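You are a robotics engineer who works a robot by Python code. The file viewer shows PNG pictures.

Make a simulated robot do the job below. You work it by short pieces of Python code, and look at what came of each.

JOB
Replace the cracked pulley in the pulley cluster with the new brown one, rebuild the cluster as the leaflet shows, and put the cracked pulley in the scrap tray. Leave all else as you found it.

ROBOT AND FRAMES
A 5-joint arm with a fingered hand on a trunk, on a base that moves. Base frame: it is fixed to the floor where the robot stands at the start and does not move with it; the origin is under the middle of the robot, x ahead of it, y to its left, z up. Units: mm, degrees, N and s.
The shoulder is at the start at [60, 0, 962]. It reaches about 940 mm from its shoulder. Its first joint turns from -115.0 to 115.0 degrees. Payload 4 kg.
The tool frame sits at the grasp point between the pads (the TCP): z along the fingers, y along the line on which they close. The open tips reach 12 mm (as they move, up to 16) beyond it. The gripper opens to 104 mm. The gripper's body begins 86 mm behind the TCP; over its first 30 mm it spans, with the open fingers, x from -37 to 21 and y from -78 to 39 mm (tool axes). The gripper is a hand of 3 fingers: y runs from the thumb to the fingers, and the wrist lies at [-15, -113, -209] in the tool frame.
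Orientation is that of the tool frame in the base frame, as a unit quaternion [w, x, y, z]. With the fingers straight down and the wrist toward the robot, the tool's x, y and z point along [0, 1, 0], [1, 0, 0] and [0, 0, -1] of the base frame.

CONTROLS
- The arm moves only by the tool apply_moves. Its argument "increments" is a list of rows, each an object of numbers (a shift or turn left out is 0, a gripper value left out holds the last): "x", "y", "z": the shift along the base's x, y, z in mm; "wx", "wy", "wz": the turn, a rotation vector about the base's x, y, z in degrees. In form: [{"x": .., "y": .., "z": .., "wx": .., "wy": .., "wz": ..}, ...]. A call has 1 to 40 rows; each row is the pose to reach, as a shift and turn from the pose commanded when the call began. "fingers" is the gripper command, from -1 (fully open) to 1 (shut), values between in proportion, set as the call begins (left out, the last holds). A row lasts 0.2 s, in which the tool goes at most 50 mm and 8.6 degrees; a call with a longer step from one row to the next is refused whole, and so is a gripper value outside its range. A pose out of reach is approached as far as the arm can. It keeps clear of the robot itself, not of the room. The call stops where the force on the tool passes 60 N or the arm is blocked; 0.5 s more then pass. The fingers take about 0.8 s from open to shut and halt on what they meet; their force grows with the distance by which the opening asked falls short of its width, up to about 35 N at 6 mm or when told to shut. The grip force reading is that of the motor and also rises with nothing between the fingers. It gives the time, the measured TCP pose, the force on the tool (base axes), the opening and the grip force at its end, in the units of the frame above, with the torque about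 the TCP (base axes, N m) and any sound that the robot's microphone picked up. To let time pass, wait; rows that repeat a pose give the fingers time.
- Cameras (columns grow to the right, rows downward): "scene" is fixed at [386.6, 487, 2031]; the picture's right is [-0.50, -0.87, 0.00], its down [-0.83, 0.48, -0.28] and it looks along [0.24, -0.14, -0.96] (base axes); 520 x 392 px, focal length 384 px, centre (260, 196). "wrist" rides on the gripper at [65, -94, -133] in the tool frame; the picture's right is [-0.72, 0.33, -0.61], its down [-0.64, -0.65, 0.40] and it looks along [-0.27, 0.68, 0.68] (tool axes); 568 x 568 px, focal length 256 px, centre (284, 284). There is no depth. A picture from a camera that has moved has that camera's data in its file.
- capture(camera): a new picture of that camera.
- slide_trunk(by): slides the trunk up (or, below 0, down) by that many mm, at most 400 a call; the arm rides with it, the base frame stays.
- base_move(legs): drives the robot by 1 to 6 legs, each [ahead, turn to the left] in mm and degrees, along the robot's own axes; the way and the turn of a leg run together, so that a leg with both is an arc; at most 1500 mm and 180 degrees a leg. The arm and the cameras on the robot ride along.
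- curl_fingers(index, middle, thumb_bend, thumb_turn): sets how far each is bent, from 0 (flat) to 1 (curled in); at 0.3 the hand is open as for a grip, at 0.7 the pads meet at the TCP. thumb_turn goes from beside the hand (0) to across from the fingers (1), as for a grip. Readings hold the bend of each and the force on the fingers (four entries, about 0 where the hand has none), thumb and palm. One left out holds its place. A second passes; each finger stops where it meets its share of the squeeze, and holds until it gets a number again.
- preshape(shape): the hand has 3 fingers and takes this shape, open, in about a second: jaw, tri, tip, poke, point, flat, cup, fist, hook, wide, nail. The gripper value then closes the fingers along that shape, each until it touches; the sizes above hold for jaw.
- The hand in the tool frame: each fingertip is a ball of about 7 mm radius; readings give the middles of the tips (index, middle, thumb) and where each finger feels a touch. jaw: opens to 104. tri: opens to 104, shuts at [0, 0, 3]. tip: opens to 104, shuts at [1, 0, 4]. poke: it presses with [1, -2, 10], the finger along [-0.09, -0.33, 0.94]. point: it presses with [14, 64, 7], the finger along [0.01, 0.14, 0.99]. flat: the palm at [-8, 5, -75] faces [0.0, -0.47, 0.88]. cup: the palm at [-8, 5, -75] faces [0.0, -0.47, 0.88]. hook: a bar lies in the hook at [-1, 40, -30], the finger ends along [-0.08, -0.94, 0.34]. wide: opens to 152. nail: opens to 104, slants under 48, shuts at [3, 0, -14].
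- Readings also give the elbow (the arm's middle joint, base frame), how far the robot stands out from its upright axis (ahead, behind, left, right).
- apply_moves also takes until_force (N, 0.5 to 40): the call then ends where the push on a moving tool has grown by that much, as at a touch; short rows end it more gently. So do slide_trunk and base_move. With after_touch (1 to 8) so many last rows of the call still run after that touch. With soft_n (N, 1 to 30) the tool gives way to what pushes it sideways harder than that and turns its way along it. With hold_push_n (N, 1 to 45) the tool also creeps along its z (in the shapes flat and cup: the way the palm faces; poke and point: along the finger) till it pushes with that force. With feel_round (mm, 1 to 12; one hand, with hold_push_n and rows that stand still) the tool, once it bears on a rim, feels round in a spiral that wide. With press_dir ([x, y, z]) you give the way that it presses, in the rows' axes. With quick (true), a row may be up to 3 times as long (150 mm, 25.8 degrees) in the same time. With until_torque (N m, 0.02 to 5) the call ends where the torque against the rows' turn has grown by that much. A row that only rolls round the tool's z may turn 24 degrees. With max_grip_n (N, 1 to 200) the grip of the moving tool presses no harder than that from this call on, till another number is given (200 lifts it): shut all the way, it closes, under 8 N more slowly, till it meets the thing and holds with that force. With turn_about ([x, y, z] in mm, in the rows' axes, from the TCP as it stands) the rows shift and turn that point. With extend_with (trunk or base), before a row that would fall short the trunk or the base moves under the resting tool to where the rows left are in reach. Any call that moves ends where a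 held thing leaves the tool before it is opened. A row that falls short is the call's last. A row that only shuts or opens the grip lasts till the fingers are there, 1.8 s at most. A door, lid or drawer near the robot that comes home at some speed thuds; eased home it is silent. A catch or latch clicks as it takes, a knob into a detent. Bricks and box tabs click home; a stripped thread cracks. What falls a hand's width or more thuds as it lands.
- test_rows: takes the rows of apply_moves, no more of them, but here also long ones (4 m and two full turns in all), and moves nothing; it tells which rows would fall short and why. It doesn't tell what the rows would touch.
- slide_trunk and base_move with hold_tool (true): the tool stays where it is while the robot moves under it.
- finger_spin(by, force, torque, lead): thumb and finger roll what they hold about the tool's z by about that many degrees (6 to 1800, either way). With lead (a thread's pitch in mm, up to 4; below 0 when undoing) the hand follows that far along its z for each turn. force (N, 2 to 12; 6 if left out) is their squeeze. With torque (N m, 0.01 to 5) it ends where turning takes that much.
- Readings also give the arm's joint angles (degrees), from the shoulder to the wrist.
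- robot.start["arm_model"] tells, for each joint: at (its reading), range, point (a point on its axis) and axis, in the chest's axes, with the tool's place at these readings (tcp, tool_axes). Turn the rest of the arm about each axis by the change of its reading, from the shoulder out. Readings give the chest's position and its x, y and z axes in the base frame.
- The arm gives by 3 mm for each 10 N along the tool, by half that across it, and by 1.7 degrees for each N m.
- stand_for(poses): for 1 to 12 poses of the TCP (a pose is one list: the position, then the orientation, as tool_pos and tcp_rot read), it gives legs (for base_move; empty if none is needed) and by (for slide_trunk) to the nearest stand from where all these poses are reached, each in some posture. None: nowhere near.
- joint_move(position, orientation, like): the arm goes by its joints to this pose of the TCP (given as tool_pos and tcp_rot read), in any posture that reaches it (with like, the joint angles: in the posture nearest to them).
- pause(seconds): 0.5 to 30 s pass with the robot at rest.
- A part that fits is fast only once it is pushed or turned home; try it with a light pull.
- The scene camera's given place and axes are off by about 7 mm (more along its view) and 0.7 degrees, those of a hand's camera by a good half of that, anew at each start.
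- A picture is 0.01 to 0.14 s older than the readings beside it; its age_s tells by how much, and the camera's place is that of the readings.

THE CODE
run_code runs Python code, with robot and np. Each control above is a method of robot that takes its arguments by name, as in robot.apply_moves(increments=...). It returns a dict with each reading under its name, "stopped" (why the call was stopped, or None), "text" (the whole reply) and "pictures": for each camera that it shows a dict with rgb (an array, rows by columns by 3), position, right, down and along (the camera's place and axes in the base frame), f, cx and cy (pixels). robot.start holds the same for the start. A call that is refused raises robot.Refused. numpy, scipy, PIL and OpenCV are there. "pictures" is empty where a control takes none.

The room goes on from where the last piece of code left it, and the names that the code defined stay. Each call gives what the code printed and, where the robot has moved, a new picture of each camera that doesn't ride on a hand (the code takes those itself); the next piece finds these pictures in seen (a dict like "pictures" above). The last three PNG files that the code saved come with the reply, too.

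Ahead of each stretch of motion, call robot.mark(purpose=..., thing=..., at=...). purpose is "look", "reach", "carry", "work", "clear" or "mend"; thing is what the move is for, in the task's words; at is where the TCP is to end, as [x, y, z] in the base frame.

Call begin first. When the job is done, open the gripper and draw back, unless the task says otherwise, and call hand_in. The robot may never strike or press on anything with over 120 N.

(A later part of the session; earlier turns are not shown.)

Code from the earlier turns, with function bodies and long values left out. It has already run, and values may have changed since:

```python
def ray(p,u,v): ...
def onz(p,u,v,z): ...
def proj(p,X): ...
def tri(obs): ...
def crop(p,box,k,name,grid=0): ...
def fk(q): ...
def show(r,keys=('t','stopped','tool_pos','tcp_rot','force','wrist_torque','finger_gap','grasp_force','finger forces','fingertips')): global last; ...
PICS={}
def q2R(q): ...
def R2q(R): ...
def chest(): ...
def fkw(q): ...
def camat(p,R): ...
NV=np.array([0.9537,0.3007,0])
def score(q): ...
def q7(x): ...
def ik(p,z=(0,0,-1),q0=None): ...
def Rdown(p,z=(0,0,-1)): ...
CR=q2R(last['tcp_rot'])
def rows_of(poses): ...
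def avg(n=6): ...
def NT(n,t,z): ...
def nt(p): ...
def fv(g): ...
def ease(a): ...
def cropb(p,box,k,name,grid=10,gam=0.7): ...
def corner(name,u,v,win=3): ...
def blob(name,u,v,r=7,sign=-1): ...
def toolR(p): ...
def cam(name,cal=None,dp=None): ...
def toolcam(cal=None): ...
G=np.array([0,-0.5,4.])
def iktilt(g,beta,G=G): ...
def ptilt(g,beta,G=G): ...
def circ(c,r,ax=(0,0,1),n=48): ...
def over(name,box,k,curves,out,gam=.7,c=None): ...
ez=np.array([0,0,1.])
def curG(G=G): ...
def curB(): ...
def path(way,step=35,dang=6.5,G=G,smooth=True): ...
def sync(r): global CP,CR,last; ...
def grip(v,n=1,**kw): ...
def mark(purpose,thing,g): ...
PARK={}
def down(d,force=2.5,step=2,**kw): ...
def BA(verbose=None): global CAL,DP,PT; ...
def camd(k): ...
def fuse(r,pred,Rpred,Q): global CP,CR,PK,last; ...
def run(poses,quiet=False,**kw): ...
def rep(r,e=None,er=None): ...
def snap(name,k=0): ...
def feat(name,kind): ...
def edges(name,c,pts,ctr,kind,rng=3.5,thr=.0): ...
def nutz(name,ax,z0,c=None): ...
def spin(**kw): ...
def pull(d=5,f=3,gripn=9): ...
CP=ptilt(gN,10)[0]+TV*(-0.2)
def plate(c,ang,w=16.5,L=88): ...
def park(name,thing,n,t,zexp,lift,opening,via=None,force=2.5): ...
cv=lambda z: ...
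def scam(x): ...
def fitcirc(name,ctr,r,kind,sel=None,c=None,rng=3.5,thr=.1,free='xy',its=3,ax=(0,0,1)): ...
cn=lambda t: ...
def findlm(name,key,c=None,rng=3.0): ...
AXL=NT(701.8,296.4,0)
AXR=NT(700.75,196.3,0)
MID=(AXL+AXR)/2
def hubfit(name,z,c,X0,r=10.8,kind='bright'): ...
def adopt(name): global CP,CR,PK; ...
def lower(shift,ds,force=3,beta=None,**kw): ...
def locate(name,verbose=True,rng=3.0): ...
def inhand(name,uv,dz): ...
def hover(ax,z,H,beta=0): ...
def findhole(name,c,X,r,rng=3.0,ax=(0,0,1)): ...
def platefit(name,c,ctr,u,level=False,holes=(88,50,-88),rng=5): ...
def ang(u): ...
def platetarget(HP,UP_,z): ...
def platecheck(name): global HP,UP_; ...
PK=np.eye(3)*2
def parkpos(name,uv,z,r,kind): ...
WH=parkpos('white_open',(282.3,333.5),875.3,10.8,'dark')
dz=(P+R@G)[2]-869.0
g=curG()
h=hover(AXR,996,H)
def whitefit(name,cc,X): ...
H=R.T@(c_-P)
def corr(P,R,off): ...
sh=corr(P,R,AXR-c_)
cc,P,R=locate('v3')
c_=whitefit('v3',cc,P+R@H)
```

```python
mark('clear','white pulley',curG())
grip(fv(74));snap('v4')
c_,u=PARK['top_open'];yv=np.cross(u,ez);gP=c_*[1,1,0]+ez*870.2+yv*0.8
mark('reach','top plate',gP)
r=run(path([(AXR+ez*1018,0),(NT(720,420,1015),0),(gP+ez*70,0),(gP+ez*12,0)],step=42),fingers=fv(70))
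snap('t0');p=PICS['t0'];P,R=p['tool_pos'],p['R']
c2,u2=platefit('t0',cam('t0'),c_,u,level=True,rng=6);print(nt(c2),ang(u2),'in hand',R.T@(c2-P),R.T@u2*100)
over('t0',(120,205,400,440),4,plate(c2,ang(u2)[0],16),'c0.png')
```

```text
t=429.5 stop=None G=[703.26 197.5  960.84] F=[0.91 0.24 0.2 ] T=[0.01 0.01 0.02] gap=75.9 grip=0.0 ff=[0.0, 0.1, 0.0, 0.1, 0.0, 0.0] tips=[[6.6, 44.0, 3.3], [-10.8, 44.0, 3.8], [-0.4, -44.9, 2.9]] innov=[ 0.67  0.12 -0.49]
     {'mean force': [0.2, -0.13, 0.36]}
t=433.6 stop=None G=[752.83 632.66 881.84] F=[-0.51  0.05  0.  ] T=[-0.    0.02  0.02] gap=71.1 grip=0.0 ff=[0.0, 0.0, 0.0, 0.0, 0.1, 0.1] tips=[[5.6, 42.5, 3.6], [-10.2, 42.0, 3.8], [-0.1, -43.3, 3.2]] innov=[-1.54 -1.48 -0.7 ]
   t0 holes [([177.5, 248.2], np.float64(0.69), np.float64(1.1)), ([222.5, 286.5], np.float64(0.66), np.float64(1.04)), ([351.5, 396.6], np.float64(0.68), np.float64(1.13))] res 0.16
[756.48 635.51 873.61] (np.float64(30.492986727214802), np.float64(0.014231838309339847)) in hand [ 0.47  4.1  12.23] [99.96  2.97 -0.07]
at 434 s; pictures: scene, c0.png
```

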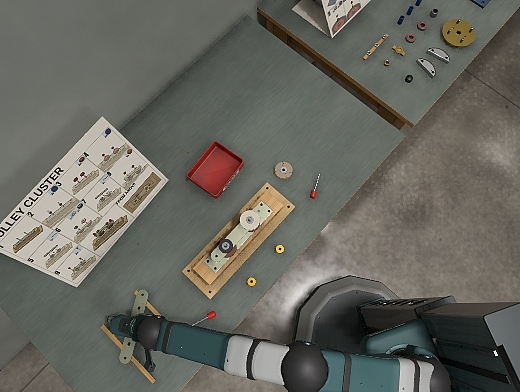

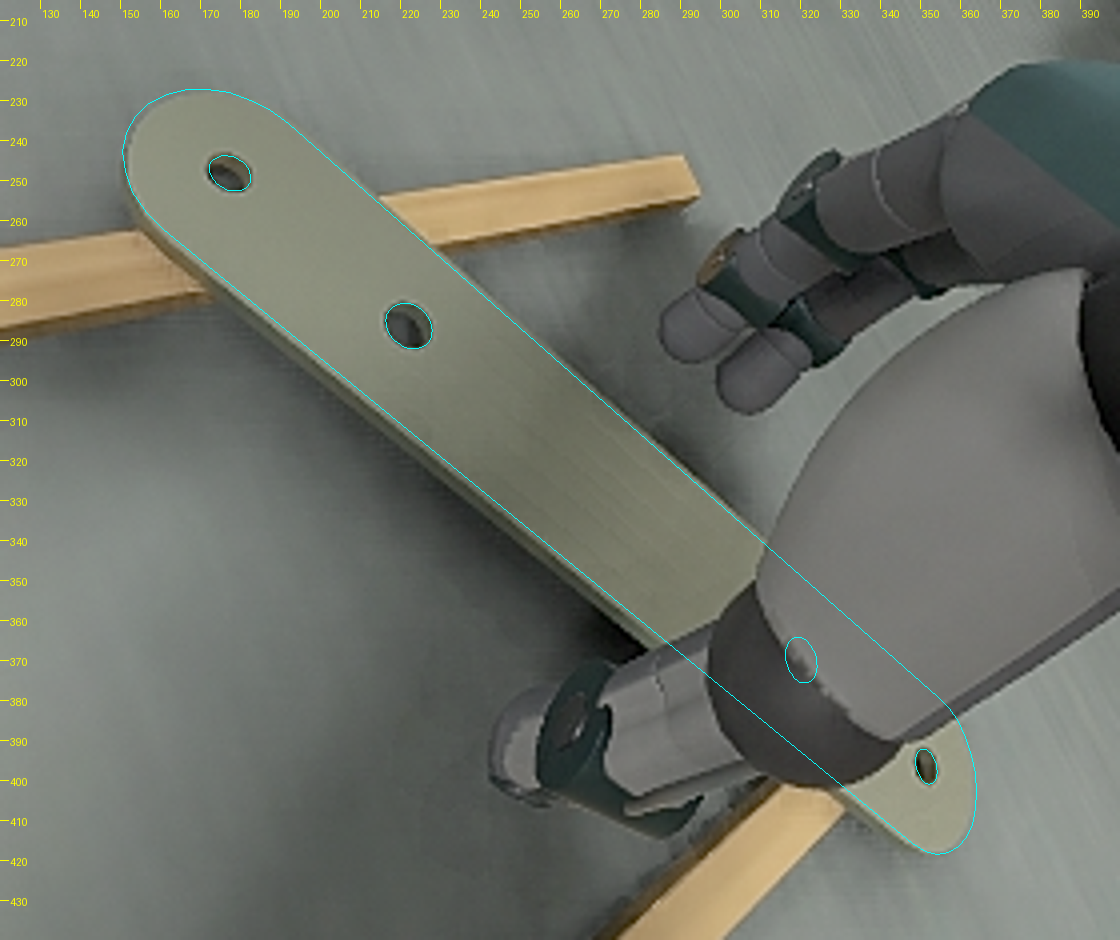

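```python
yv=np.cross(u2,ez);gP=c2+yv*0.3-ez*4.4;print(nt(gP))
r=run(path([(gP+ez*5,-1.25),(gP,-1.25)],step=5),fingers=fv(50),until_force=4)
snap('t1');p=PICS['t1'];P,R=p['tool_pos'],p['R']
c2,u2=platefit('t1',cam('t1'),c2,u2,level=True);h=R.T@(c2-P);print('in hand',h,R.T@u2*100)
if -1.6<h[2]<0.9:
    r=grip(1,max_grip_n=18,n=5)
    mark('carry','top plate',MID+ez*967.5)
    P0=CP.copy();R0=CR.copy()
    r=run([(P0+ez*d,R0) for d in(3,10,22)])
    snap('t2');p=PICS['t2'];P,R=p['tool_pos'],p['R']
    c3,u3=platefit('t2',cam('t2'),c2+ez*22,u2,rng=7);HP,UP_=R.T@(c3-P),R.T@u3;print('in hand',HP,UP_*100)
    cropb(p,(120,205,400,440),4,'c0.png')
```

```text
[756.74 635.66 869.21]
t=435.1 stop=None G=[757.04 635.99 869.17] F=[-0.19  0.06  0.1 ] T=[-0.02 -0.03 -0.04] gap=49.2 grip=0.0 ff=[0.1, 0.0, 0.1, 0.1, 0.0, 0.0] tips=[[6.3, 32.2, 4.4], [-11.6, 31.6, 4.3], [0.3, -31.5, 3.0]] innov=[ 0.98  1.03 -0.11]
   t1 holes [([175.2, 248.3], np.float64(0.69), np.float64(1.1)), ([225.4, 288.0], np.float64(0.67), np.float64(1.04)), ([366.6, 399.3], np.float64(0.69), np.float64(1.13))] res 0.17
in hand [-0.23 -2.13 -0.6 ] [99.98 -0.21  2.19]
t=437.2 stop=None G=[757.23 636.13 869.18] F=[-0.14  0.88 -0.6 ] T=[ 0.    0.   -0.01] gap=29.0 grip=18.0 ff=[10.4, 5.5, 0.0, 0.0, 15.9, 0.2] tips=[[4.2, 21.0, 3.9], [-10.5, 20.9, 4.4], [-0.2, -23.1, 3.6]] innov=[0.73 0.58 0.03]
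     {'mean force': [-0.18, 0.06, -0.12], 'touch': [[4.9, 17.3, 3.6], [-10.3, 17.3, 4.0], [0.2, -17.0, 2.8]]}
t=438.3 stop=None G=[757.27 635.89 890.98] F=[ 1.01  0.21 -0.5 ] T=[0.   0.   0.01] gap=29.2 grip=18.5 ff=[10.6, 5.4, 0.1, 0.1, 15.8, 0.0] tips=[[4.2, 21.0, 3.9], [-10.5, 20.9, 4.4], [-0.2, -23.1, 3.6]] innov=[ 0.16 -1.13 -0.88]
     {'touch': [[5.3, 17.0, 4.1], [-9.5, 17.0, 4.2], [0.1, -17.3, 3.5]]}
   t2 holes [([177.7, 245.5], np.float64(0.69), np.float64(1.08)), ([227.1, 286.2], np.float64(0.66), np.float64(1.01)), ([365.3, 399.1], np.float64(0.63), np.float64(1.12))] res 0.13
in hand [-0.31 -1.47 -1.07] [100.     0.14   0.05]
at 438 s; pictures: scene, c0.png
```

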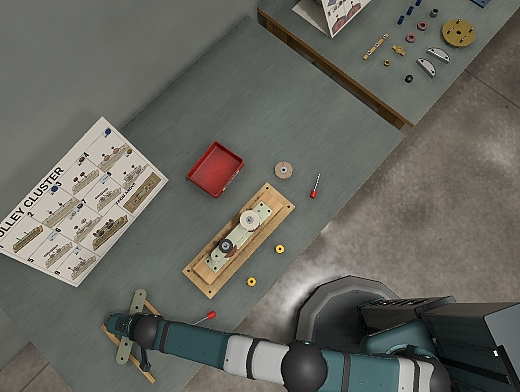

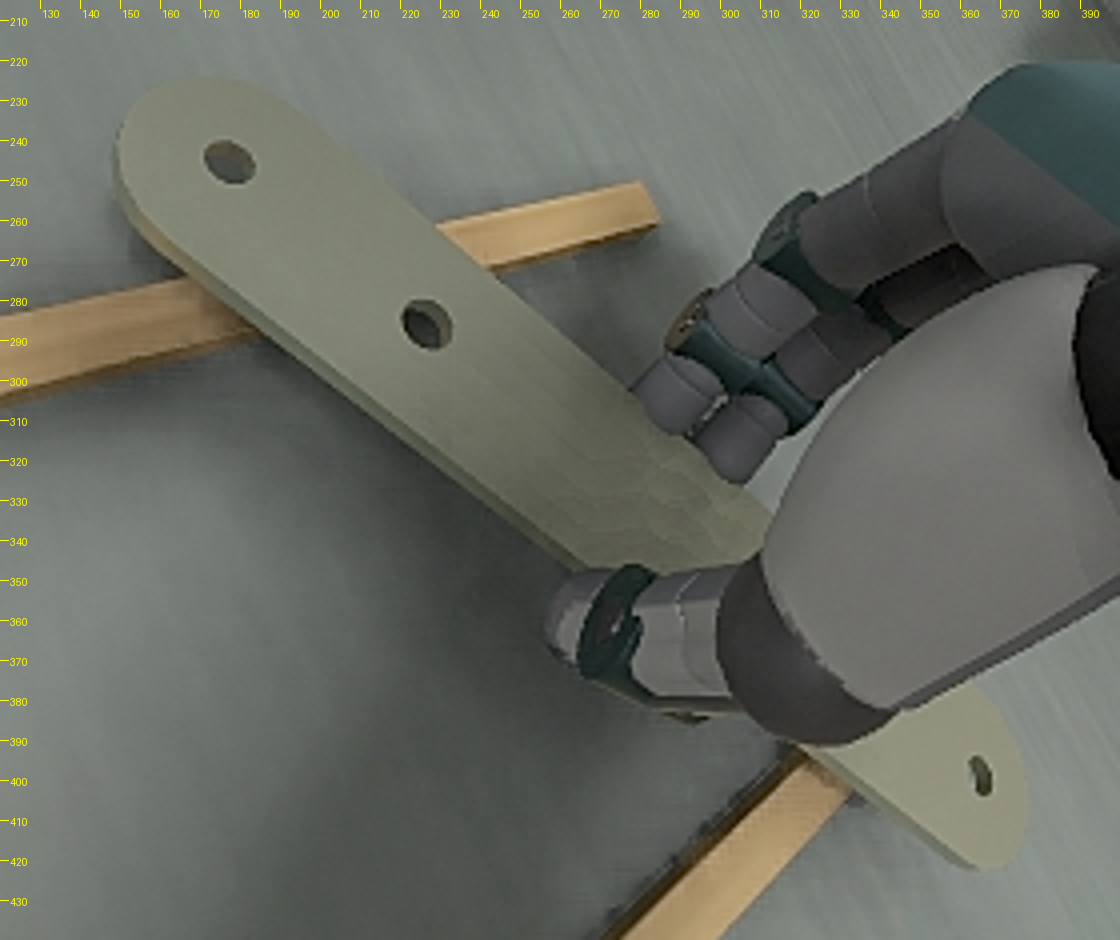

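```python
PT0=NT(701.05,246.25,0)
h,b=platetarget(HP,UP_,991.5);print(nt(h),b)
r=run(path([(NT(752,625,950),b),(NT(725,480,1015),b),(h+ez*25,b),(h,b)],step=40))
c4,u4=platecheck('t3');cc,P,R=locate('t3',False);print(nt(corr(P,R,PT0-c4)))
```

```text
[702.   246.61 991.5 ] -0.75
t=442.0 stop=None G=[702.55 246.79 991.12] F=[-0.76 -0.08 -1.2 ] T=[ 0.01 -0.06 -0.02] gap=28.0 grip=17.8 ff=[10.4, 5.4, 0.0, 0.1, 15.8, 0.0] tips=[[6.4, 21.3, 3.5], [-11.7, 20.6, 3.1], [0.7, -23.0, 3.3]] innov=[ 1.34  0.42 -0.9 ]
     {'touch': [[5.9, 15.4, 4.2], [-11.5, 15.3, 3.3], [0.5, -17.7, 3.2]]}
t3 ['ps_nl', 'ps_fl', 'ps_nr', 'bs_nr'] dp [1.08 0.3  0.73] [ 0.03 -0.02 -0.04] maxres 0.07 G [703.65 247.1  991.87]
   t3 holes [([177.0, 247.0], np.float64(0.5), np.float64(1.1)), ([226.6, 287.3], np.float64(0.65), np.float64(1.01)), ([367.1, 399.9], np.float64(0.58), np.float64(1.13))] res 0.13
[702.08 246.52 997.25] [-0.6  -0.04] off [-1.05 -0.27] in hand [-0.52 -2.06 -1.39] [99.99  0.31  1.52]
[-0.28 -0.06 -0.  ]
at 442 s; pictures: scene, c0.png
```

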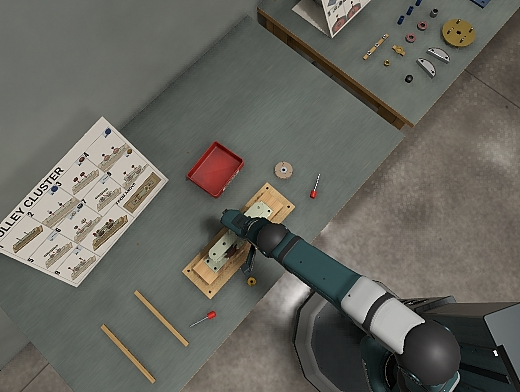

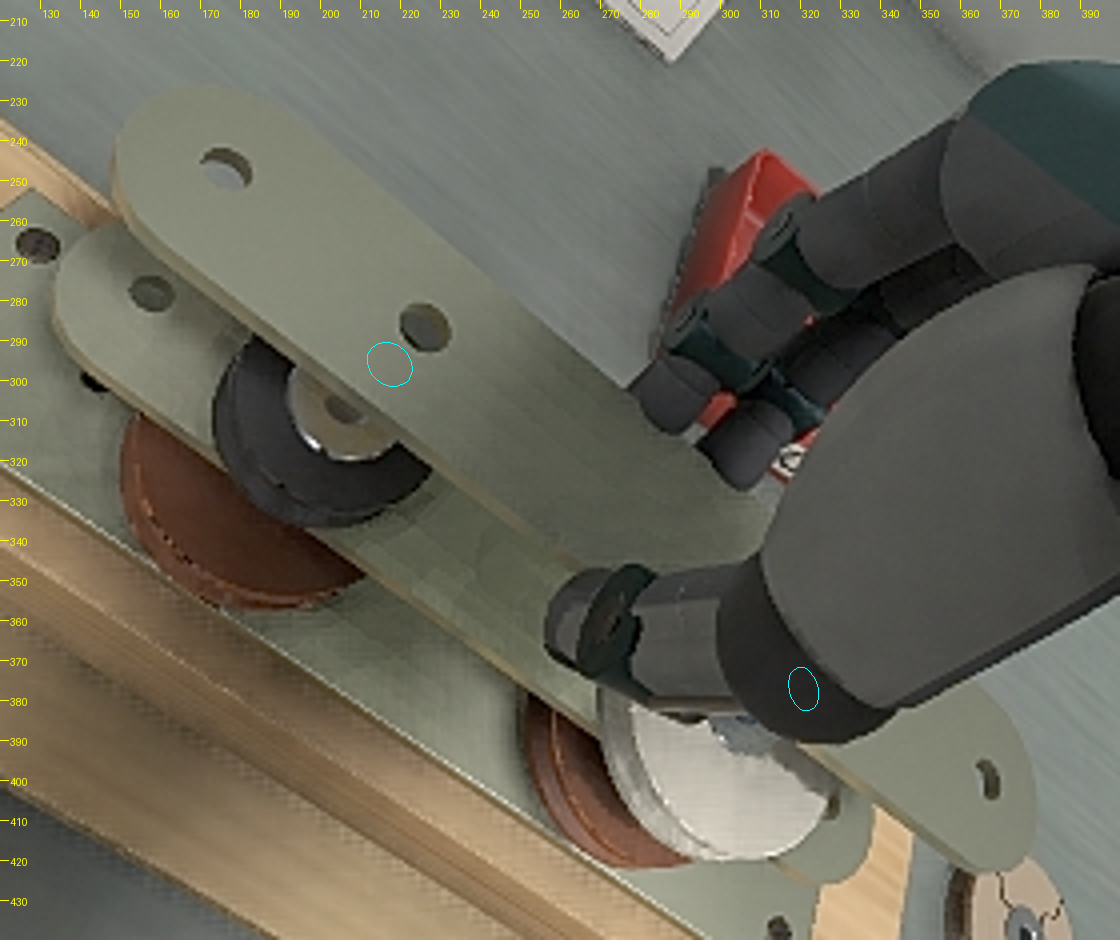

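```python
r=lower(NT(-0.35,-0.05,0),[0.5,2,4,6,8,10,12,14,16,18,20],force=2.0,beta=b)
c4,u4=platecheck('t4')
```

```text
t=444.8 stop=stopped in row 11: the force on the tool changed by as much as was ask G=[702.07 247.03 973.99] F=[-0.51  0.05 -1.1 ] T=[-0.03 -0.   -0.04] gap=28.2 grip=18.2 ff=[10.0, 6.1, 0.0, 0.0, 15.9, 0.0] tips=[[5.2, 19.5, 4.3], [-11.0, 21.2, 2.7], [0.7, -23.0, 3.3]] innov=[-0.56  0.93  2.88]
     {'touch': [[5.7, 15.8, 4.3], [-10.6, 15.0, 2.5], [0.6, -17.6, 2.6]]}
t4 ['ps_nl', 'ps_fl', 'holeB', 'ps_nr', 'bs_nr'] dp [ 0.17  0.01 -0.23] [ 0.19 -0.01 -0.06] maxres 0.77 G [702.33 247.39 973.67]
   t4 holes [([174.9, 250.1], np.float64(0.7), np.float64(1.1)), ([225.4, 288.8], np.float64(0.33), np.float64(1.05)), ([369.4, 398.5], np.float64(0.61), np.float64(1.1))] res 0.06
[700.69 246.7  978.93] [ 0.05 -1.29] off [ 0.34 -0.46] in hand [-0.61 -2.13 -1.28] [99.92 -0.82  3.98]
at 445 s; pictures: scene, c0.png
```

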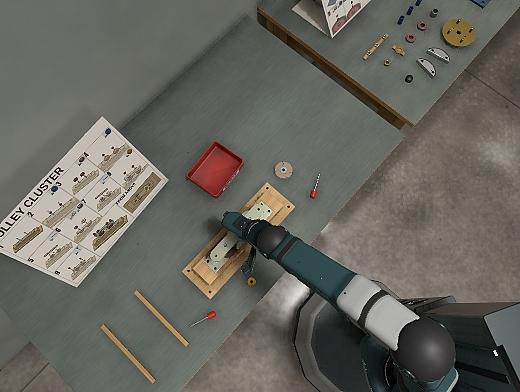

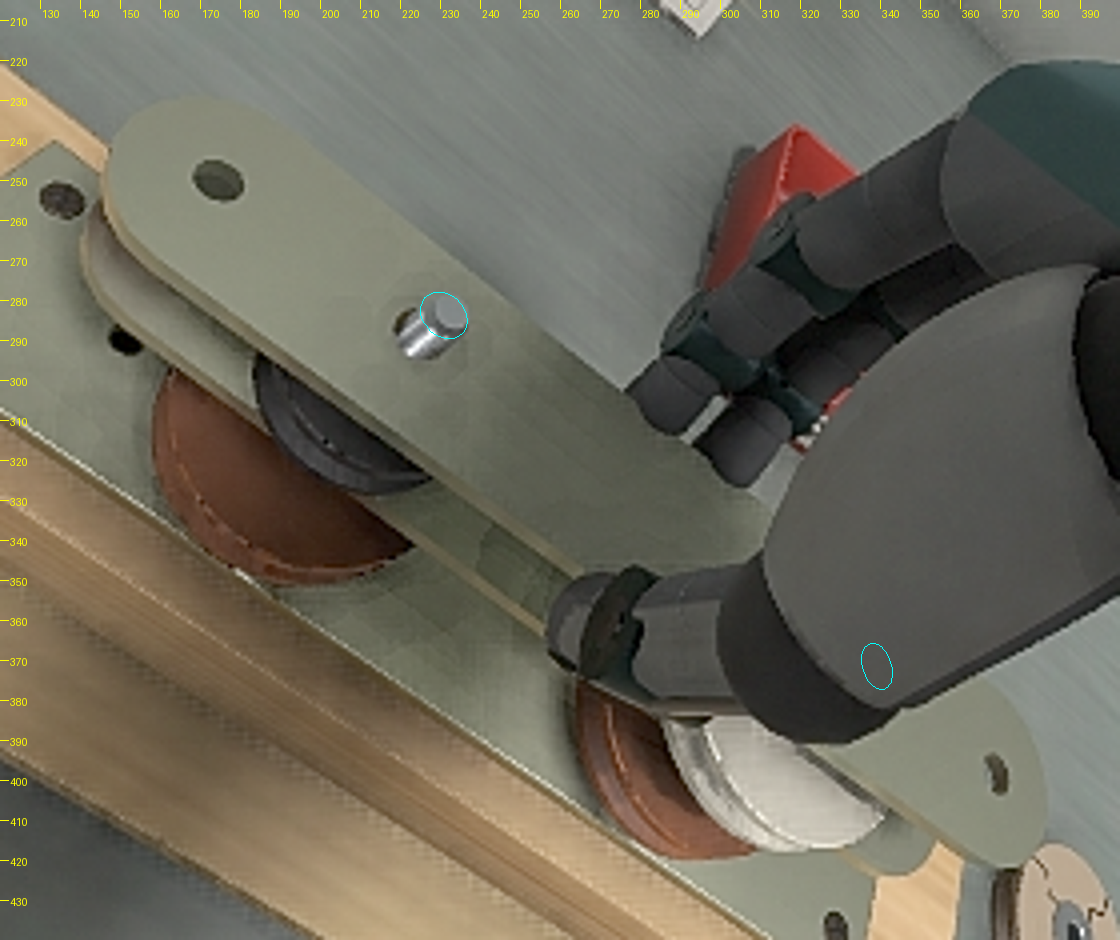

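```python
r=lower(NT(0.3,-0.4,0),[1,2.5,4,5.5,6.6],force=3,beta=b)
c4,u4=platecheck('t5')
if c4[2]<975:
    mark('clear','top plate',curG())
    grip(fv(56));c4,u4=platecheck('t6')
```

```text
t=446.2 stop=None G=[702.55 246.78 967.65] F=[0.47 0.48 0.3 ] T=[ 0.02 -0.01  0.03] gap=28.4 grip=18.0 ff=[10.4, 6.0, 0.1, 0.0, 16.2, 0.0] tips=[[5.2, 19.5, 4.3], [-11.0, 21.2, 2.7], [0.7, -23.0, 3.3]] innov=[0.71 0.58 0.51]
     {'touch': [[5.8, 15.8, 4.4], [-11.0, 17.0, 3.0], [0.2, -16.9, 2.5]]}
t5 ['ps_nl', 'ps_fl', 'holeB', 'ps_nr', 'bs_nr'] dp [ 0.08  0.39 -0.31] [ 0.11 -0.   -0.05] maxres 0.62 G [702.65 247.34 967.28]
   t5 holes [([175.9, 247.9], np.float64(0.69), np.float64(1.12)), ([226.4, 287.8], np.float64(0.39), np.float64(1.05)), ([366.6, 398.5], np.float64(0.59), np.float64(1.11))] res 0.03
[701.05 246.69 972.58] [0.24 0.43] off [-0.02 -0.45] in hand [-0.58 -2.09 -1.31] [99.99 -1.17  0.83]
t=447.4 stop=None G=[702.66 246.88 967.71] F=[ 0.05  0.51 -0.2 ] T=[ 0.   -0.03  0.  ] gap=54.8 grip=0.0 ff=[0.0, 0.0, 0.0, 0.1, 0.0, 0.1] tips=[[6.0, 35.0, 4.5], [-10.6, 35.8, 4.5], [-0.4, -36.6, 3.2]] innov=[0.53 0.44 0.15]
     {'mean force': [0.31, -0.18, 0.08]}
t6 ['ps_nl', 'ps_fl', 'holeB', 'ps_nr', 'bs_nr'] dp [ 0.16  0.53 -0.75] [ 0.04  0.   -0.02] maxres 0.56 G [702.83 247.47 966.94]
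   t6 holes [([175.9, 247.8], np.float64(0.69), np.float64(1.11)), ([226.6, 287.8], np.float64(0.4), np.float64(1.05)), ([366.6, 398.7], np.float64(0.6), np.float64(1.12))] res 0.03
[700.99 246.79 972.52] [0.27 0.58] off [ 0.03 -0.55] in hand [-0.61 -2.33 -1.6 ] [99.99 -1.26  0.52]
at 447 s; pictures: scene, c0.png
```

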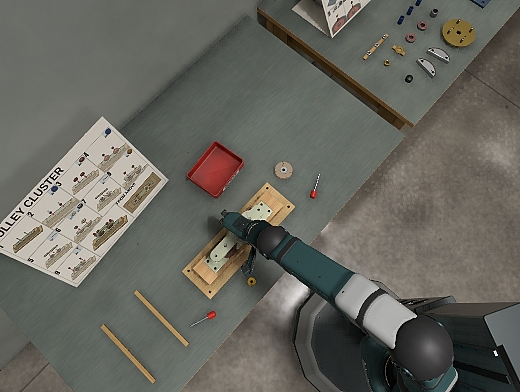

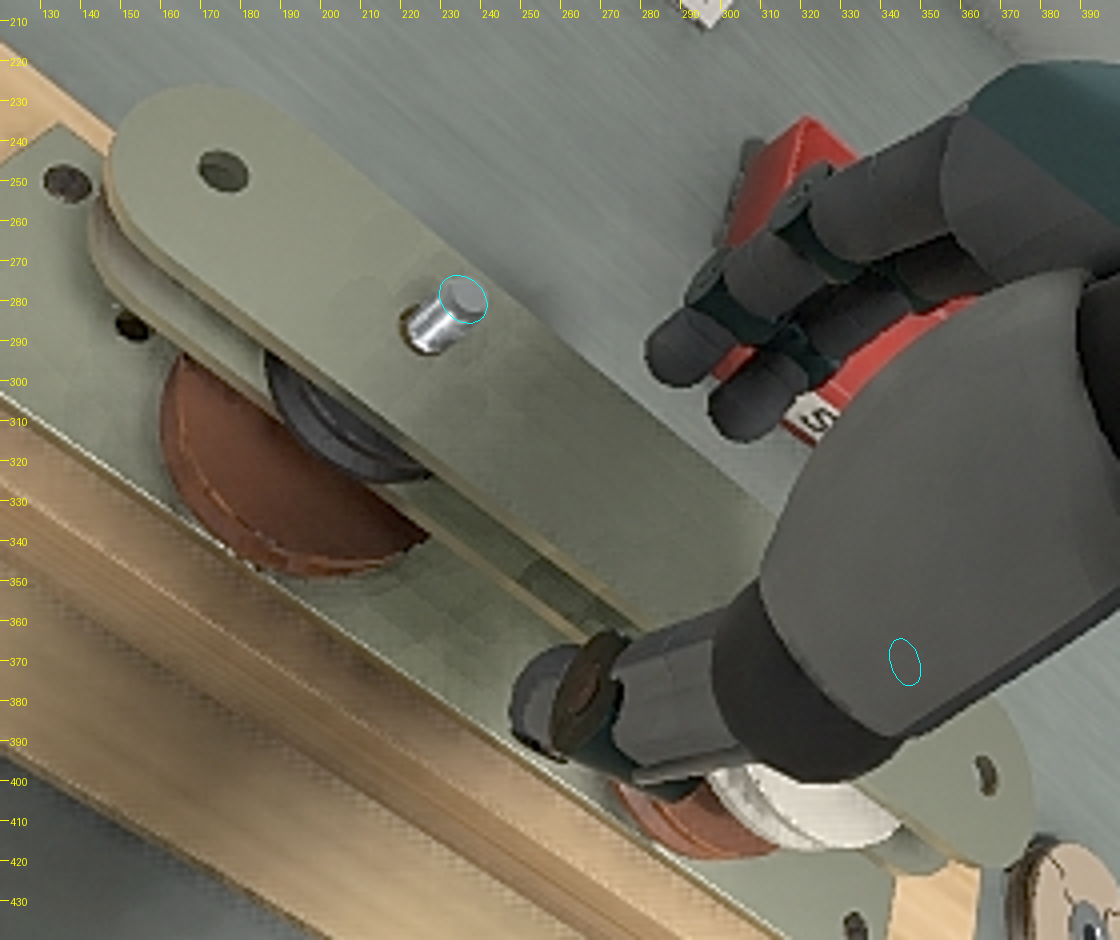

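```python
def nutfit(name,cc,X):
    X=np.array(X,float)
    for rg in(4,2): a=fitcirc(name,X,4.3,'dark',c=cc,thr=.08,rng=rg);X=a[0]
    a=fitcirc(name,X,4.3,'dark',c=cc,thr=.08,rng=2,free='xyr')
    b=fitcirc(name,a[0],12.4,'yellow',c=cc,thr=.15,rng=2.5,sel=lambda e,nr:nr@np.array([.92,-.4])>.25)
    print('   hole',nt(a[0]),np.round(a[1:],2),'rim',nt(b[0]),np.round(b[2:],2));return a[0]
cc,P,R=locate('nutL_open',rng=5);NL=nutfit('nutL_open',cc,onz(cc,289.2,332.7,878))*[1,1,0]
cc,P,R=locate('nutR_open',rng=5);NR=nutfit('nutR_open',cc,onz(cc,283.5,331.3,878))*[1,1,0]
mark('reach','left nut',NL+ez*872.5)
r=run(path([(MID+ez*1012,0),(NT(620,300,1000),0),(NL+ez*940,0),(NL+ez*905,0)],step=42))
r=robot.preshape(shape='tip');e=fuse(r,CP.copy(),CR.copy(),np.eye(3)*.01);rep(r,e)
snap('u0');cc,P,R=locate('u0',rng=5);c_=nutfit('u0',cc,NL+ez*878);print('rel',nt(c_-(P+R@G)))
over('u0',(200,280,345,420),7,[circ(c_,4.3),circ(c_,12.4)],'c0.png',c=cc)
```

```text
nutL_open ['ps_nl', 'bs_nl'] dp [-1.23  0.26  0.67] [ 0.03  0.01 -0.01] maxres 0.05 G [586.56 321.22 869.49]
   hole [586.15 318.57 878.  ] [ 4.21 73.    0.06] rim [585.92 319.39 878.  ] [33.    0.18]
nutR_open ['ps_nl', 'ps_fl', 'holeB'] dp [-0.22 -0.49 -0.53] [-0.04 -0.02  0.01] maxres 0.1 G [588.51 189.08 871.59]
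   hole [587.17 190.02 878.  ] [ 4.19 73.    0.12] rim [587.18 190.77 878.  ] [33.    0.17]
t=449.6 stop=None G=[586.26 318.9  905.  ] F=[ 0.13 -0.25  0.9 ] T=[-0.    0.03 -0.01] gap=54.9 grip=0.0 ff=[0.0, 0.0, 0.0, 0.1, 0.1, 0.0] tips=[[6.0, 35.0, 4.5], [-10.6, 35.8, 4.5], [-0.4, -36.6, 3.2]] innov=[ 0.47  1.4  -0.  ]
t=450.5 stop=None G=[586.51 318.89 904.62] F=[0.15 0.48 0.2 ] T=[-0.01  0.   -0.04] gap=97.5 grip=0.1 ff=[0.1, 0.0, 0.0, 0.0, 0.0, 0.0] tips=[[-0.2, 57.9, 2.2], [-8.6, -3.3, -42.3], [0.2, -58.7, 2.0]] innov=[ 1.26 -0.05 -1.6 ]
u0 ['ps_nl', 'ps_fl', 'bs_nl', 'bs_fl', 'bs_nr'] dp [-0.44  0.44  0.3 ] [ 0.04 -0.04 -0.04] maxres 0.25 G [586.16 319.32 905.  ]
   hole [586.27 318.47 878.  ] [ 4.21 73.    0.08] rim [585.79 319.06 878.  ] [32.   0.1]
rel [  0.11  -0.85 -27.  ]
at 451 s; pictures: scene, c0.png
```

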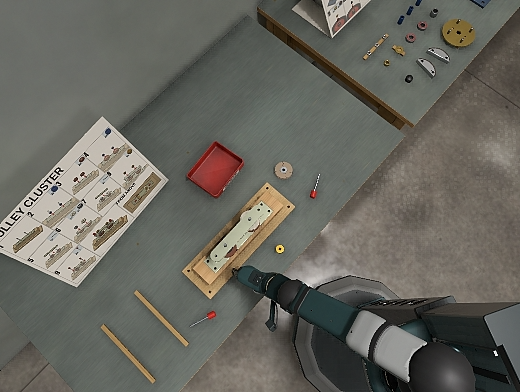

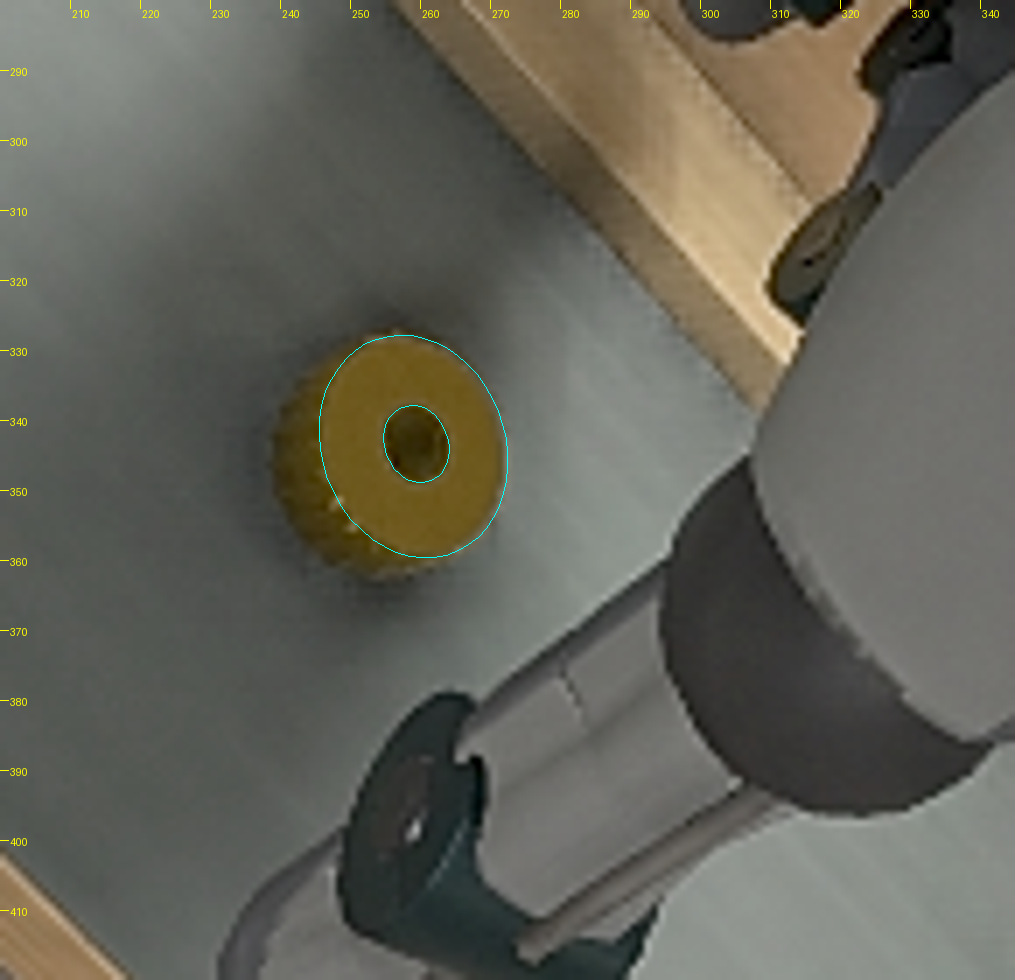

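```python
NL=c_*[1,1,0]
r=run([(CP,CR)]+path([(NL+ez*885,0),(NL+ez*872.3,0)],step=9),fingers=fv(44))
snap('u1');cc,P,R=locate('u1',rng=5);c_=nutfit('u1',cc,NL+ez*878);print('in hand',R.T@(c_-P))
r=grip(1,max_grip_n=10,n=5)
snap('u2');cc,P,R=locate('u2',rng=5);c_=nutfit('u2',cc,NL+ez*878);H=R.T@(c_-P);print('in hand',H)
mark('carry','left nut',AXL+ez*987)
g=curG();h=hover(AXL,1001,H)
r=run(path([(g+ez*70,0),(NT(620,310,1020),0),(h+ez*28,0),(h,0)],step=42))
snap('u3');cc,P,R=locate('u3');c_=nutfit('u3',cc,P+R@H);H=R.T@(c_-P);print('in hand',H,'off',nt(AXL-c_)[:2],nt(corr(P,R,AXL-c_)))
over('u3',(230,290,330,390),8,[circ(c_,4.2),circ(c_,12.4),circ(c_-11*ez,12.4),circ(c_-17*ez,8),circ(AXL+ez*984,4)],'c0.png',c=cc)
```

```text
t=455.4 stop=None G=[585.98 318.49 871.96] F=[0.68 0.83 0.4 ] T=[0.01 0.01 0.01] gap=43.1 grip=0.2 ff=[0.0, 0.0, 0.1, 0.1, 0.0, 0.1] tips=[[0.0, 29.1, 3.6], [-9.0, -4.2, -46.5], [-0.7, -29.4, 3.3]] innov=[-1.56  0.11 -1.6 ]
u1 ['ps_nl', 'bs_nl'] dp [-1.18  0.23 -1.36] [-0.01  0.02  0.01] maxres 0.01 G [584.75 318.73 870.56]
   hole [586.53 318.65 878.  ] [ 4.22 73.    0.1 ] rim [585.94 319.2  878.  ] [33.    0.16]
in hand [-0.38  1.24 -3.44]
t=457.7 stop=None G=[585.75 318.51 871.76] F=[-0.63 -0.33 -0.2 ] T=[ 0.01 -0.03 -0.01] gap=20.8 grip=10.0 ff=[9.4, 0.0, 0.1, 0.0, 9.4, 0.1] tips=[[-0.4, 17.0, 3.6], [-8.2, -4.3, -55.6], [0.1, -18.2, 3.7]] innov=[-1.37  0.12 -1.06]
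     {'mean force': [0.24, 0.04, -0.01], 'touch': [[-1.1, 12.8, 3.9], None, [1.2, -13.6, 2.9]]}
u2 ['ps_nl', 'bs_nl'] dp [-1.43  0.07 -0.63] [ 0.    0.02 -0.  ] maxres 0.02 G [584.26 318.6  871.08]
   hole [584.44 317.86 878.  ] [ 4.12 73.    0.13] rim [583.33 318.3  878.  ] [29.    0.15]
in hand [-0.76 -0.46 -2.92]
t=460.0 stop=None G=[ 701.68  296.84 1000.68] F=[ 0.04 -0.22 -0.2 ] T=[0.01 0.05 0.  ] gap=19.2 grip=9.5 ff=[9.0, 0.0, 0.0, 0.0, 9.0, 0.1] tips=[[-0.4, 17.0, 3.6], [-8.3, -3.1, -60.0], [0.1, -18.2, 3.7]] innov=[ 0.12 -1.28 -1.4 ]
     {'touch': [[-1.1, 12.7, 3.9], None, [1.0, -13.4, 3.0]]}
u3 ['ps_nl', 'ps_fl', 'holeB', 'bs_nl', 'bs_fl', 'ps_nr', 'bs_nr'] dp [-0.88 -0.17 -0.36] [-0.09 -0.    0.13] maxres 0.76 G [ 700.87  296.72 1000.35]
   hole [ 700.63  295.93 1007.27] [ 4.08 73.    0.28] rim [ 699.78  296.24 1007.27] [27.    0.21]
in hand [-0.78 -0.83 -2.92] off [1.14 0.46] [ 0.58  0.37 -0.  ]
at 460 s; pictures: scene, c0.png
```

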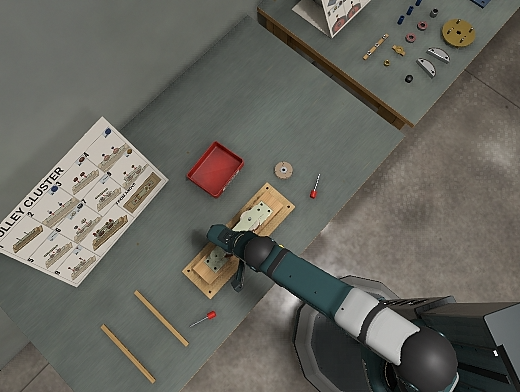

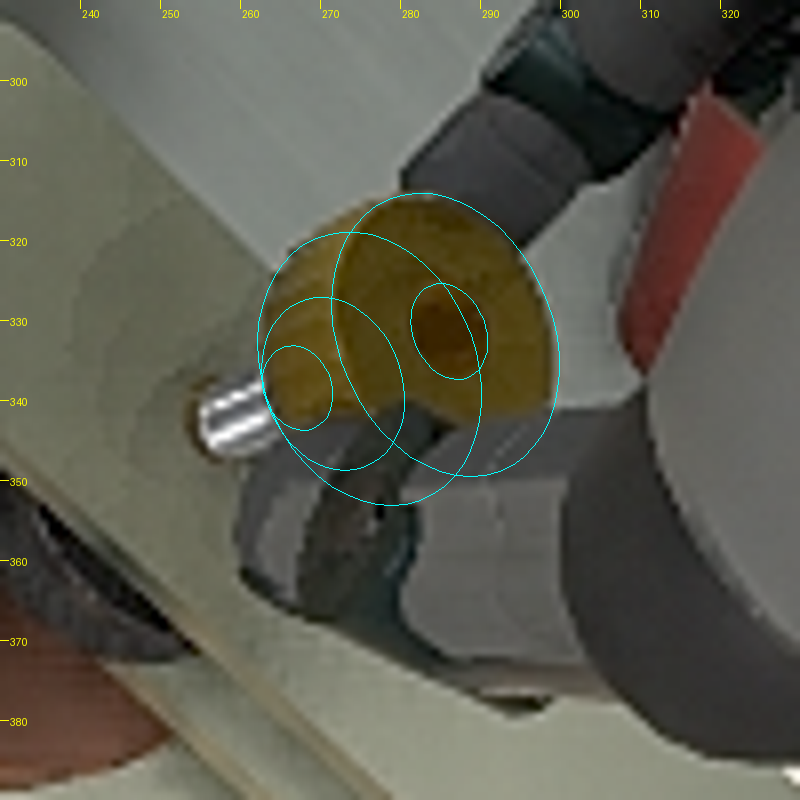

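```python
r=lower(NT(0.65,0.35,0),[0.5,2,4,6,8,10,12,14,16,18,20],force=3,beta=0)
snap('u4');cc,P,R=locate('u4');c_=nutfit('u4',cc,P+R@H);print('top',nt(c_),'off',nt(AXL-c_)[:2],nutz('u4',AXL,c_[2],cc))
over('u4',(230,290,330,390),8,[circ(c_,4.2),circ(c_,12.4),circ(AXL+ez*984,4)],'c0.png',c=cc)
```

```text
t=462.7 stop=stopped in row 11: the force on the tool changed by as much as was ask G=[702.12 297.   985.61] F=[-0.75 -0.39  1.2 ] T=[-0.   -0.01  0.  ] gap=19.1 grip=9.8 ff=[9.4, 0.0, 0.0, 0.0, 9.4, 0.0] tips=[[-0.4, 17.0, 3.6], [-8.3, -3.1, -60.0], [0.1, -18.2, 3.7]] innov=[-0.44 -0.64  4.92]
     {'touch': [[-1.7, 13.2, 3.9], None, [0.7, -13.0, 2.9]]}
u4 ['ps_nl', 'ps_fl', 'holeB', 'bs_nl', 'bs_fl', 'ps_nr', 'bs_nr'] dp [ 0.03 -0.1   0.97] [ 0.03  0.03 -0.  ] maxres 0.3 G [702.1  296.99 986.52]
   hole [701.76 295.92 993.44] [ 3.87 73.    0.28] rim [701.39 296.44 993.44] [27.    0.16]
top [701.76 295.92 993.44] off [0.02 0.47] 992.91
at 463 s; pictures: scene, c0.png
```

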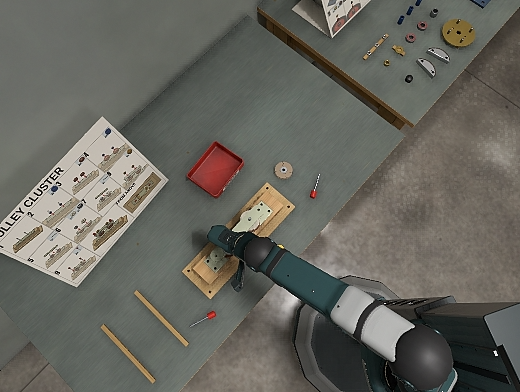

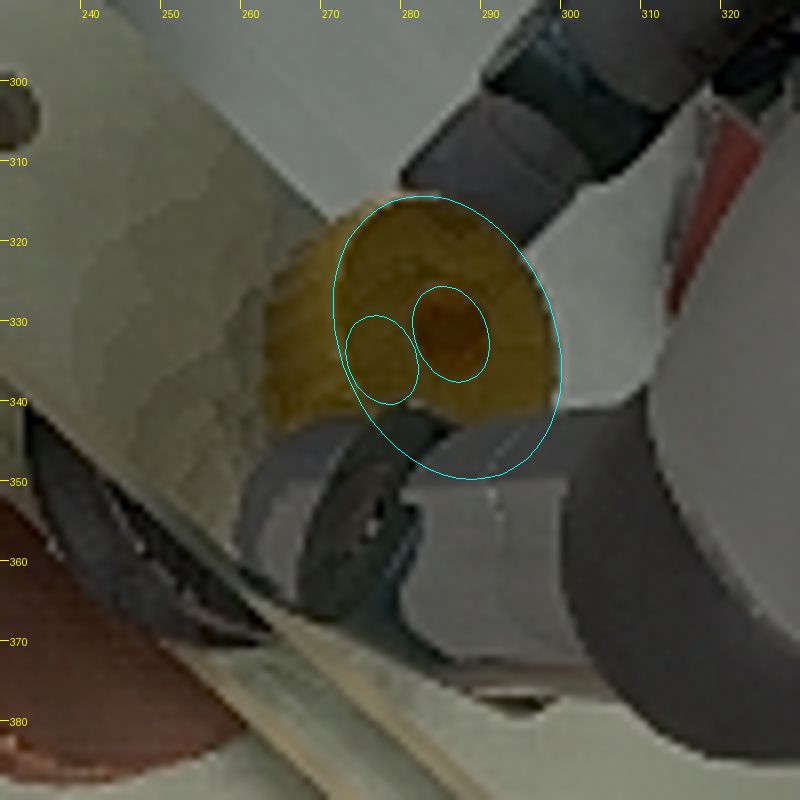

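```python
mark('work','left nut',AXL+ez*984)
r=spin(by=430,force=7)
snap('u5');cc,P,R=locate('u5');print(nutz('u5',AXL,991,cc))
over('u5',(230,290,330,390),8,[circ(AXL+ez*988.4,4.2),circ(AXL+ez*988.4,12.4)],'c0.png',c=cc)
```

```text
t=487.0 stop=None G=[702.08 296.92 985.51] F=[-0.84 -0.68 -0.3 ] T=[-0.01  0.01  0.  ] gap=25.5 grip=0.1 ff=[0.0, 0.1, 0.0, 0.0, 0.0, 0.0] tips=[[8.1, 20.0, 4.2], [-7.6, -2.6, -50.7], [-7.8, -20.8, 2.6]] innov=[-0.22 -0.44 -0.21]
     {'fingers rolled': 430.0, 'strokes': 12}
u5 ['ps_nl', 'ps_fl', 'holeB', 'bs_nl', 'bs_fl', 'ps_nr', 'bs_nr'] dp [ 0.06 -0.02  0.71] [0.01 0.04 0.02] maxres 0.56 G [702.08 297.   986.14]
990.76
at 487 s; pictures: scene, c0.png
```

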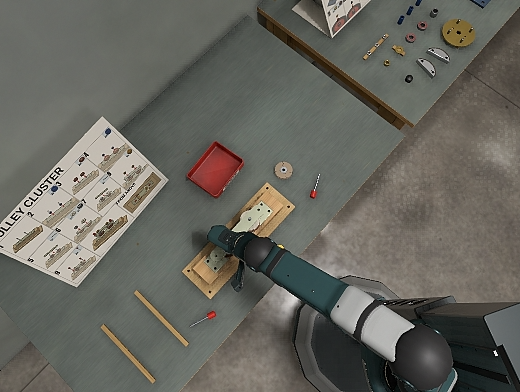

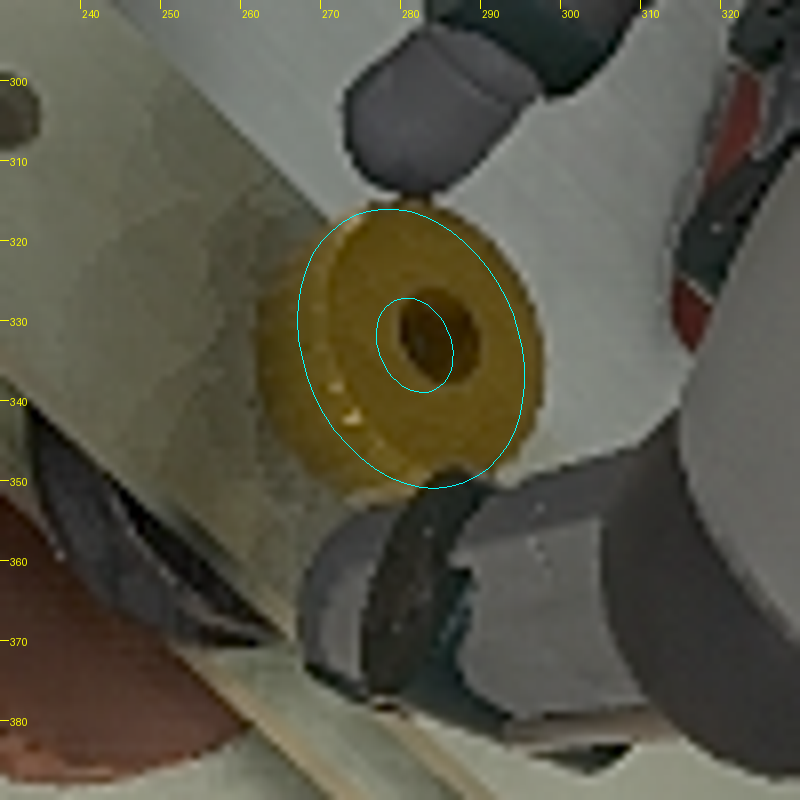

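```python
for k,ax in(('w36',AXL),('w19',AXR),('w20',AXR),('w38',AXL),('w43',AXL)):
    cc,P,R=locate(k,False);print(k,nutz(k,ax,988 if k!='w43' else 992,cc))
r=run([ptilt(AXL+ez*982,0)],quiet=True)
r=spin(by=430,force=8)
snap('u6');cc,P,R=locate('u6');print(nutz('u6',AXL,989,cc))
if not r['stopped']:
    r=spin(by=400,force=11)
    snap('u7');cc,P,R=locate('u7');print(nutz('u7',AXL,988,cc))
over(list(PICS)[-1],(230,290,330,390),8,[circ(AXL+ez*988.4,4.2),circ(AXL+ez*988.4,12.4)],'c0.png',c=cc)
```

```text
w36 987.41
w19 987.33
w20 987.37
w38 988.05
w43 993.21
t=512.1 stop=None G=[702.02 296.63 982.31] F=[-0.31 -0.32 -0.5 ] T=[-0.02  0.02  0.  ] gap=29.0 grip=0.1 ff=[0.0, 0.1, 0.0, 0.1, 0.1, 0.0] tips=[[4.4, 21.3, 4.5], [-7.8, -3.5, -51.6], [-4.8, -22.2, 3.2]] innov=[0.56 0.58 0.4 ]
     {'mean force': [0.57, 0.14, 0.09], 'fingers rolled': 430.0, 'strokes': 11}
u6 ['ps_nl', 'ps_fl', 'holeB', 'bs_nl', 'bs_fl', 'ps_nr', 'bs_nr'] dp [-0.1   0.06  0.79] [0.04 0.   0.05] maxres 0.13 G [702.   296.87 983.09]
988.65
t=527.1 stop=it turns too hard, or the strokes slip, at about 0.28 N m G=[702.12 296.71 982.31] F=[ 0.5   0.58 -0.5 ] T=[-0.01  0.    0.02] gap=30.3 grip=0.1 ff=[0.0, 0.0, 0.0, 0.0, 0.0, 0.0] tips=[[0.3, 21.9, 3.2], [-8.6, -3.4, -52.4], [0.5, -22.6, 2.7]] innov=[ 0.56  0.45 -0.01]
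     {'mean force': [0.26, -0.26, 0.02], 'fingers rolled': 206.0, 'strokes': 6}
u7 ['ps_nl', 'ps_fl', 'holeB', 'bs_nl', 'bs_fl', 'ps_nr', 'bs_nr'] dp [-0.18 -0.09  0.57] [0.06 0.   0.06] maxres 0.13 G [702.05 296.87 982.86]
988.02
at 527 s; pictures: scene, c0.png
```

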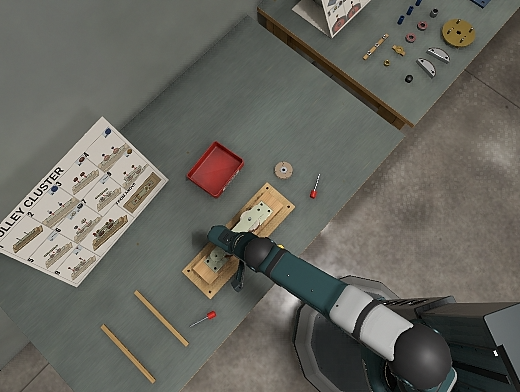

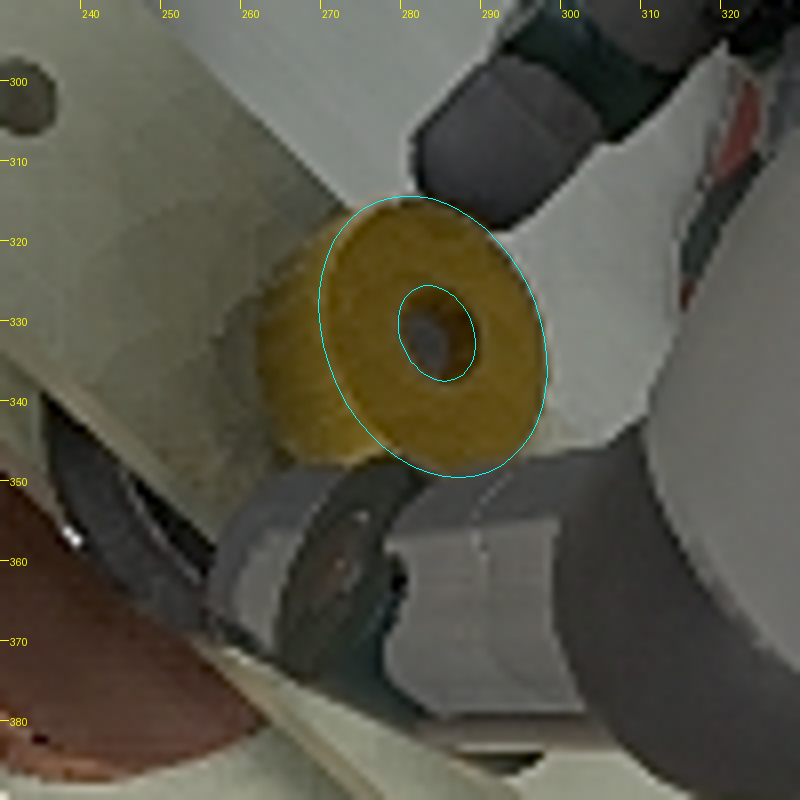

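```python
def snug(ax,target=.35,b0=8):
    global CP,PK
    gN=ax+ez*981.5
    run([ptilt(gN,b0/2),ptilt(gN,b0)],fingers=fv(34),quiet=True)
    run([ptilt(gN,b0)]*3,fingers=1,max_grip_n=30)
    Psave=PK.copy();PK=np.eye(3)*.01
    r=run([ptilt(gN,b) for b in np.linspace(b0,b0-16,5)[1:]]);b=b0-16
    while b>-24 and abs(r['wrist_torque'][2])<target and not r['stopped']:
        b-=3;PK=np.eye(3)*.01;r=run([ptilt(gN,b)])
    PK=Psave;return b
b=snug(AXL)
snap('u8');cc,P,R=locate('u8');print(b,nutz('u8',AXL,988,cc))
over('u8',(230,290,330,390),8,[circ(AXL+ez*988.4,4.2),circ(AXL+ez*988.4,12.4)],'c0.png',c=cc)
```

```text
t=529.2 stop=None G=[701.67 295.94 981.66] F=[ 0.27 -2.81  1.1 ] T=[-0.02 -0.04 -0.06] gap=23.3 grip=30.2 ff=[17.3, 0.0, 0.0, 0.0, 18.5, 0.0] tips=[[1.9, 16.1, 4.2], [-9.1, -3.0, -49.6], [-0.1, -16.7, 2.2]] innov=[-0.64 -2.79  0.84]
     {'mean force': [-0.11, -0.65, 0.11], 'touch': [[1.9, 12.1, 3.5], None, [1.0, -12.4, 1.6]]}
t=530.5 stop=None G=[701.79 296.53 981.5 ] F=[ 0.02  2.72 -0.1 ] T=[-0.02  0.04  0.23] gap=18.6 grip=30.5 ff=[31.5, 0.0, 0.0, 0.0, 30.8, 0.1] tips=[[1.8, 15.7, 3.1], [-8.3, -1.5, -58.6], [-7.3, -16.2, 1.9]] innov=[0.25 3.73 0.14]
     {'touch': [[-0.5, 12.6, 2.7], None, [-5.3, -12.3, 2.2]]}
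t=531.2 stop=None G=[701.77 296.51 981.51] F=[3.23 1.92 0.  ] T=[-0.07  0.01  0.28] gap=18.2 grip=29.9 ff=[33.3, 0.0, 0.0, 0.0, 30.2, 0.0] tips=[[2.5, 17.8, 4.1], [-9.1, -1.5, -59.6], [-7.3, -16.2, 1.9]] innov=[-0.11  3.58  0.27]
     {'touch': [[-0.2, 14.4, 3.2], None, [-5.1, -11.9, 1.6]]}
t=531.9 stop=None G=[702.01 296.53 981.46] F=[20.59  4.1  -2.8 ] T=[0.02 0.04 0.08] gap=16.1 grip=29.7 ff=[20.1, 0.0, 0.1, 0.1, 0.0, 0.0] tips=[[0.8, 9.1, 2.0], [-7.2, -1.7, -59.2], [13.0, 13.1, -10.8]] innov=[ 6.58  3.72 -1.18]
     {'touch': [[-1.6, 6.3, 1.7], None, None]}
t=532.6 stop=stopped in row 1: the held thing left the tool; the commanded pose is  G=[711.   298.55 980.82] F=[12.14  4.25 -3.2 ] T=[-0.02 -0.04  0.02] gap=13.2 grip=29.8 ff=[21.1, 0.0, 0.0, 0.1, 0.0, 0.1] tips=[[0.8, 6.6, 2.0], [-7.2, -1.7, -59.2], [12.6, 13.3, -9.4]] innov=[ 9.35  2.35 -0.63]
     {'touch': [[2.1, 6.1, -0.6], None, None]}
u8 ['ps_nl', 'ps_fl', 'bs_nl', 'bs_fl', 'ps_nr', 'bs_nr'] dp [0.7  0.56 0.97] [ 0.04 -0.05 -0.12] maxres 0.1 G [711.73 298.98 981.87]
-17 986.4
at 533 s; pictures: scene, c0.png
```

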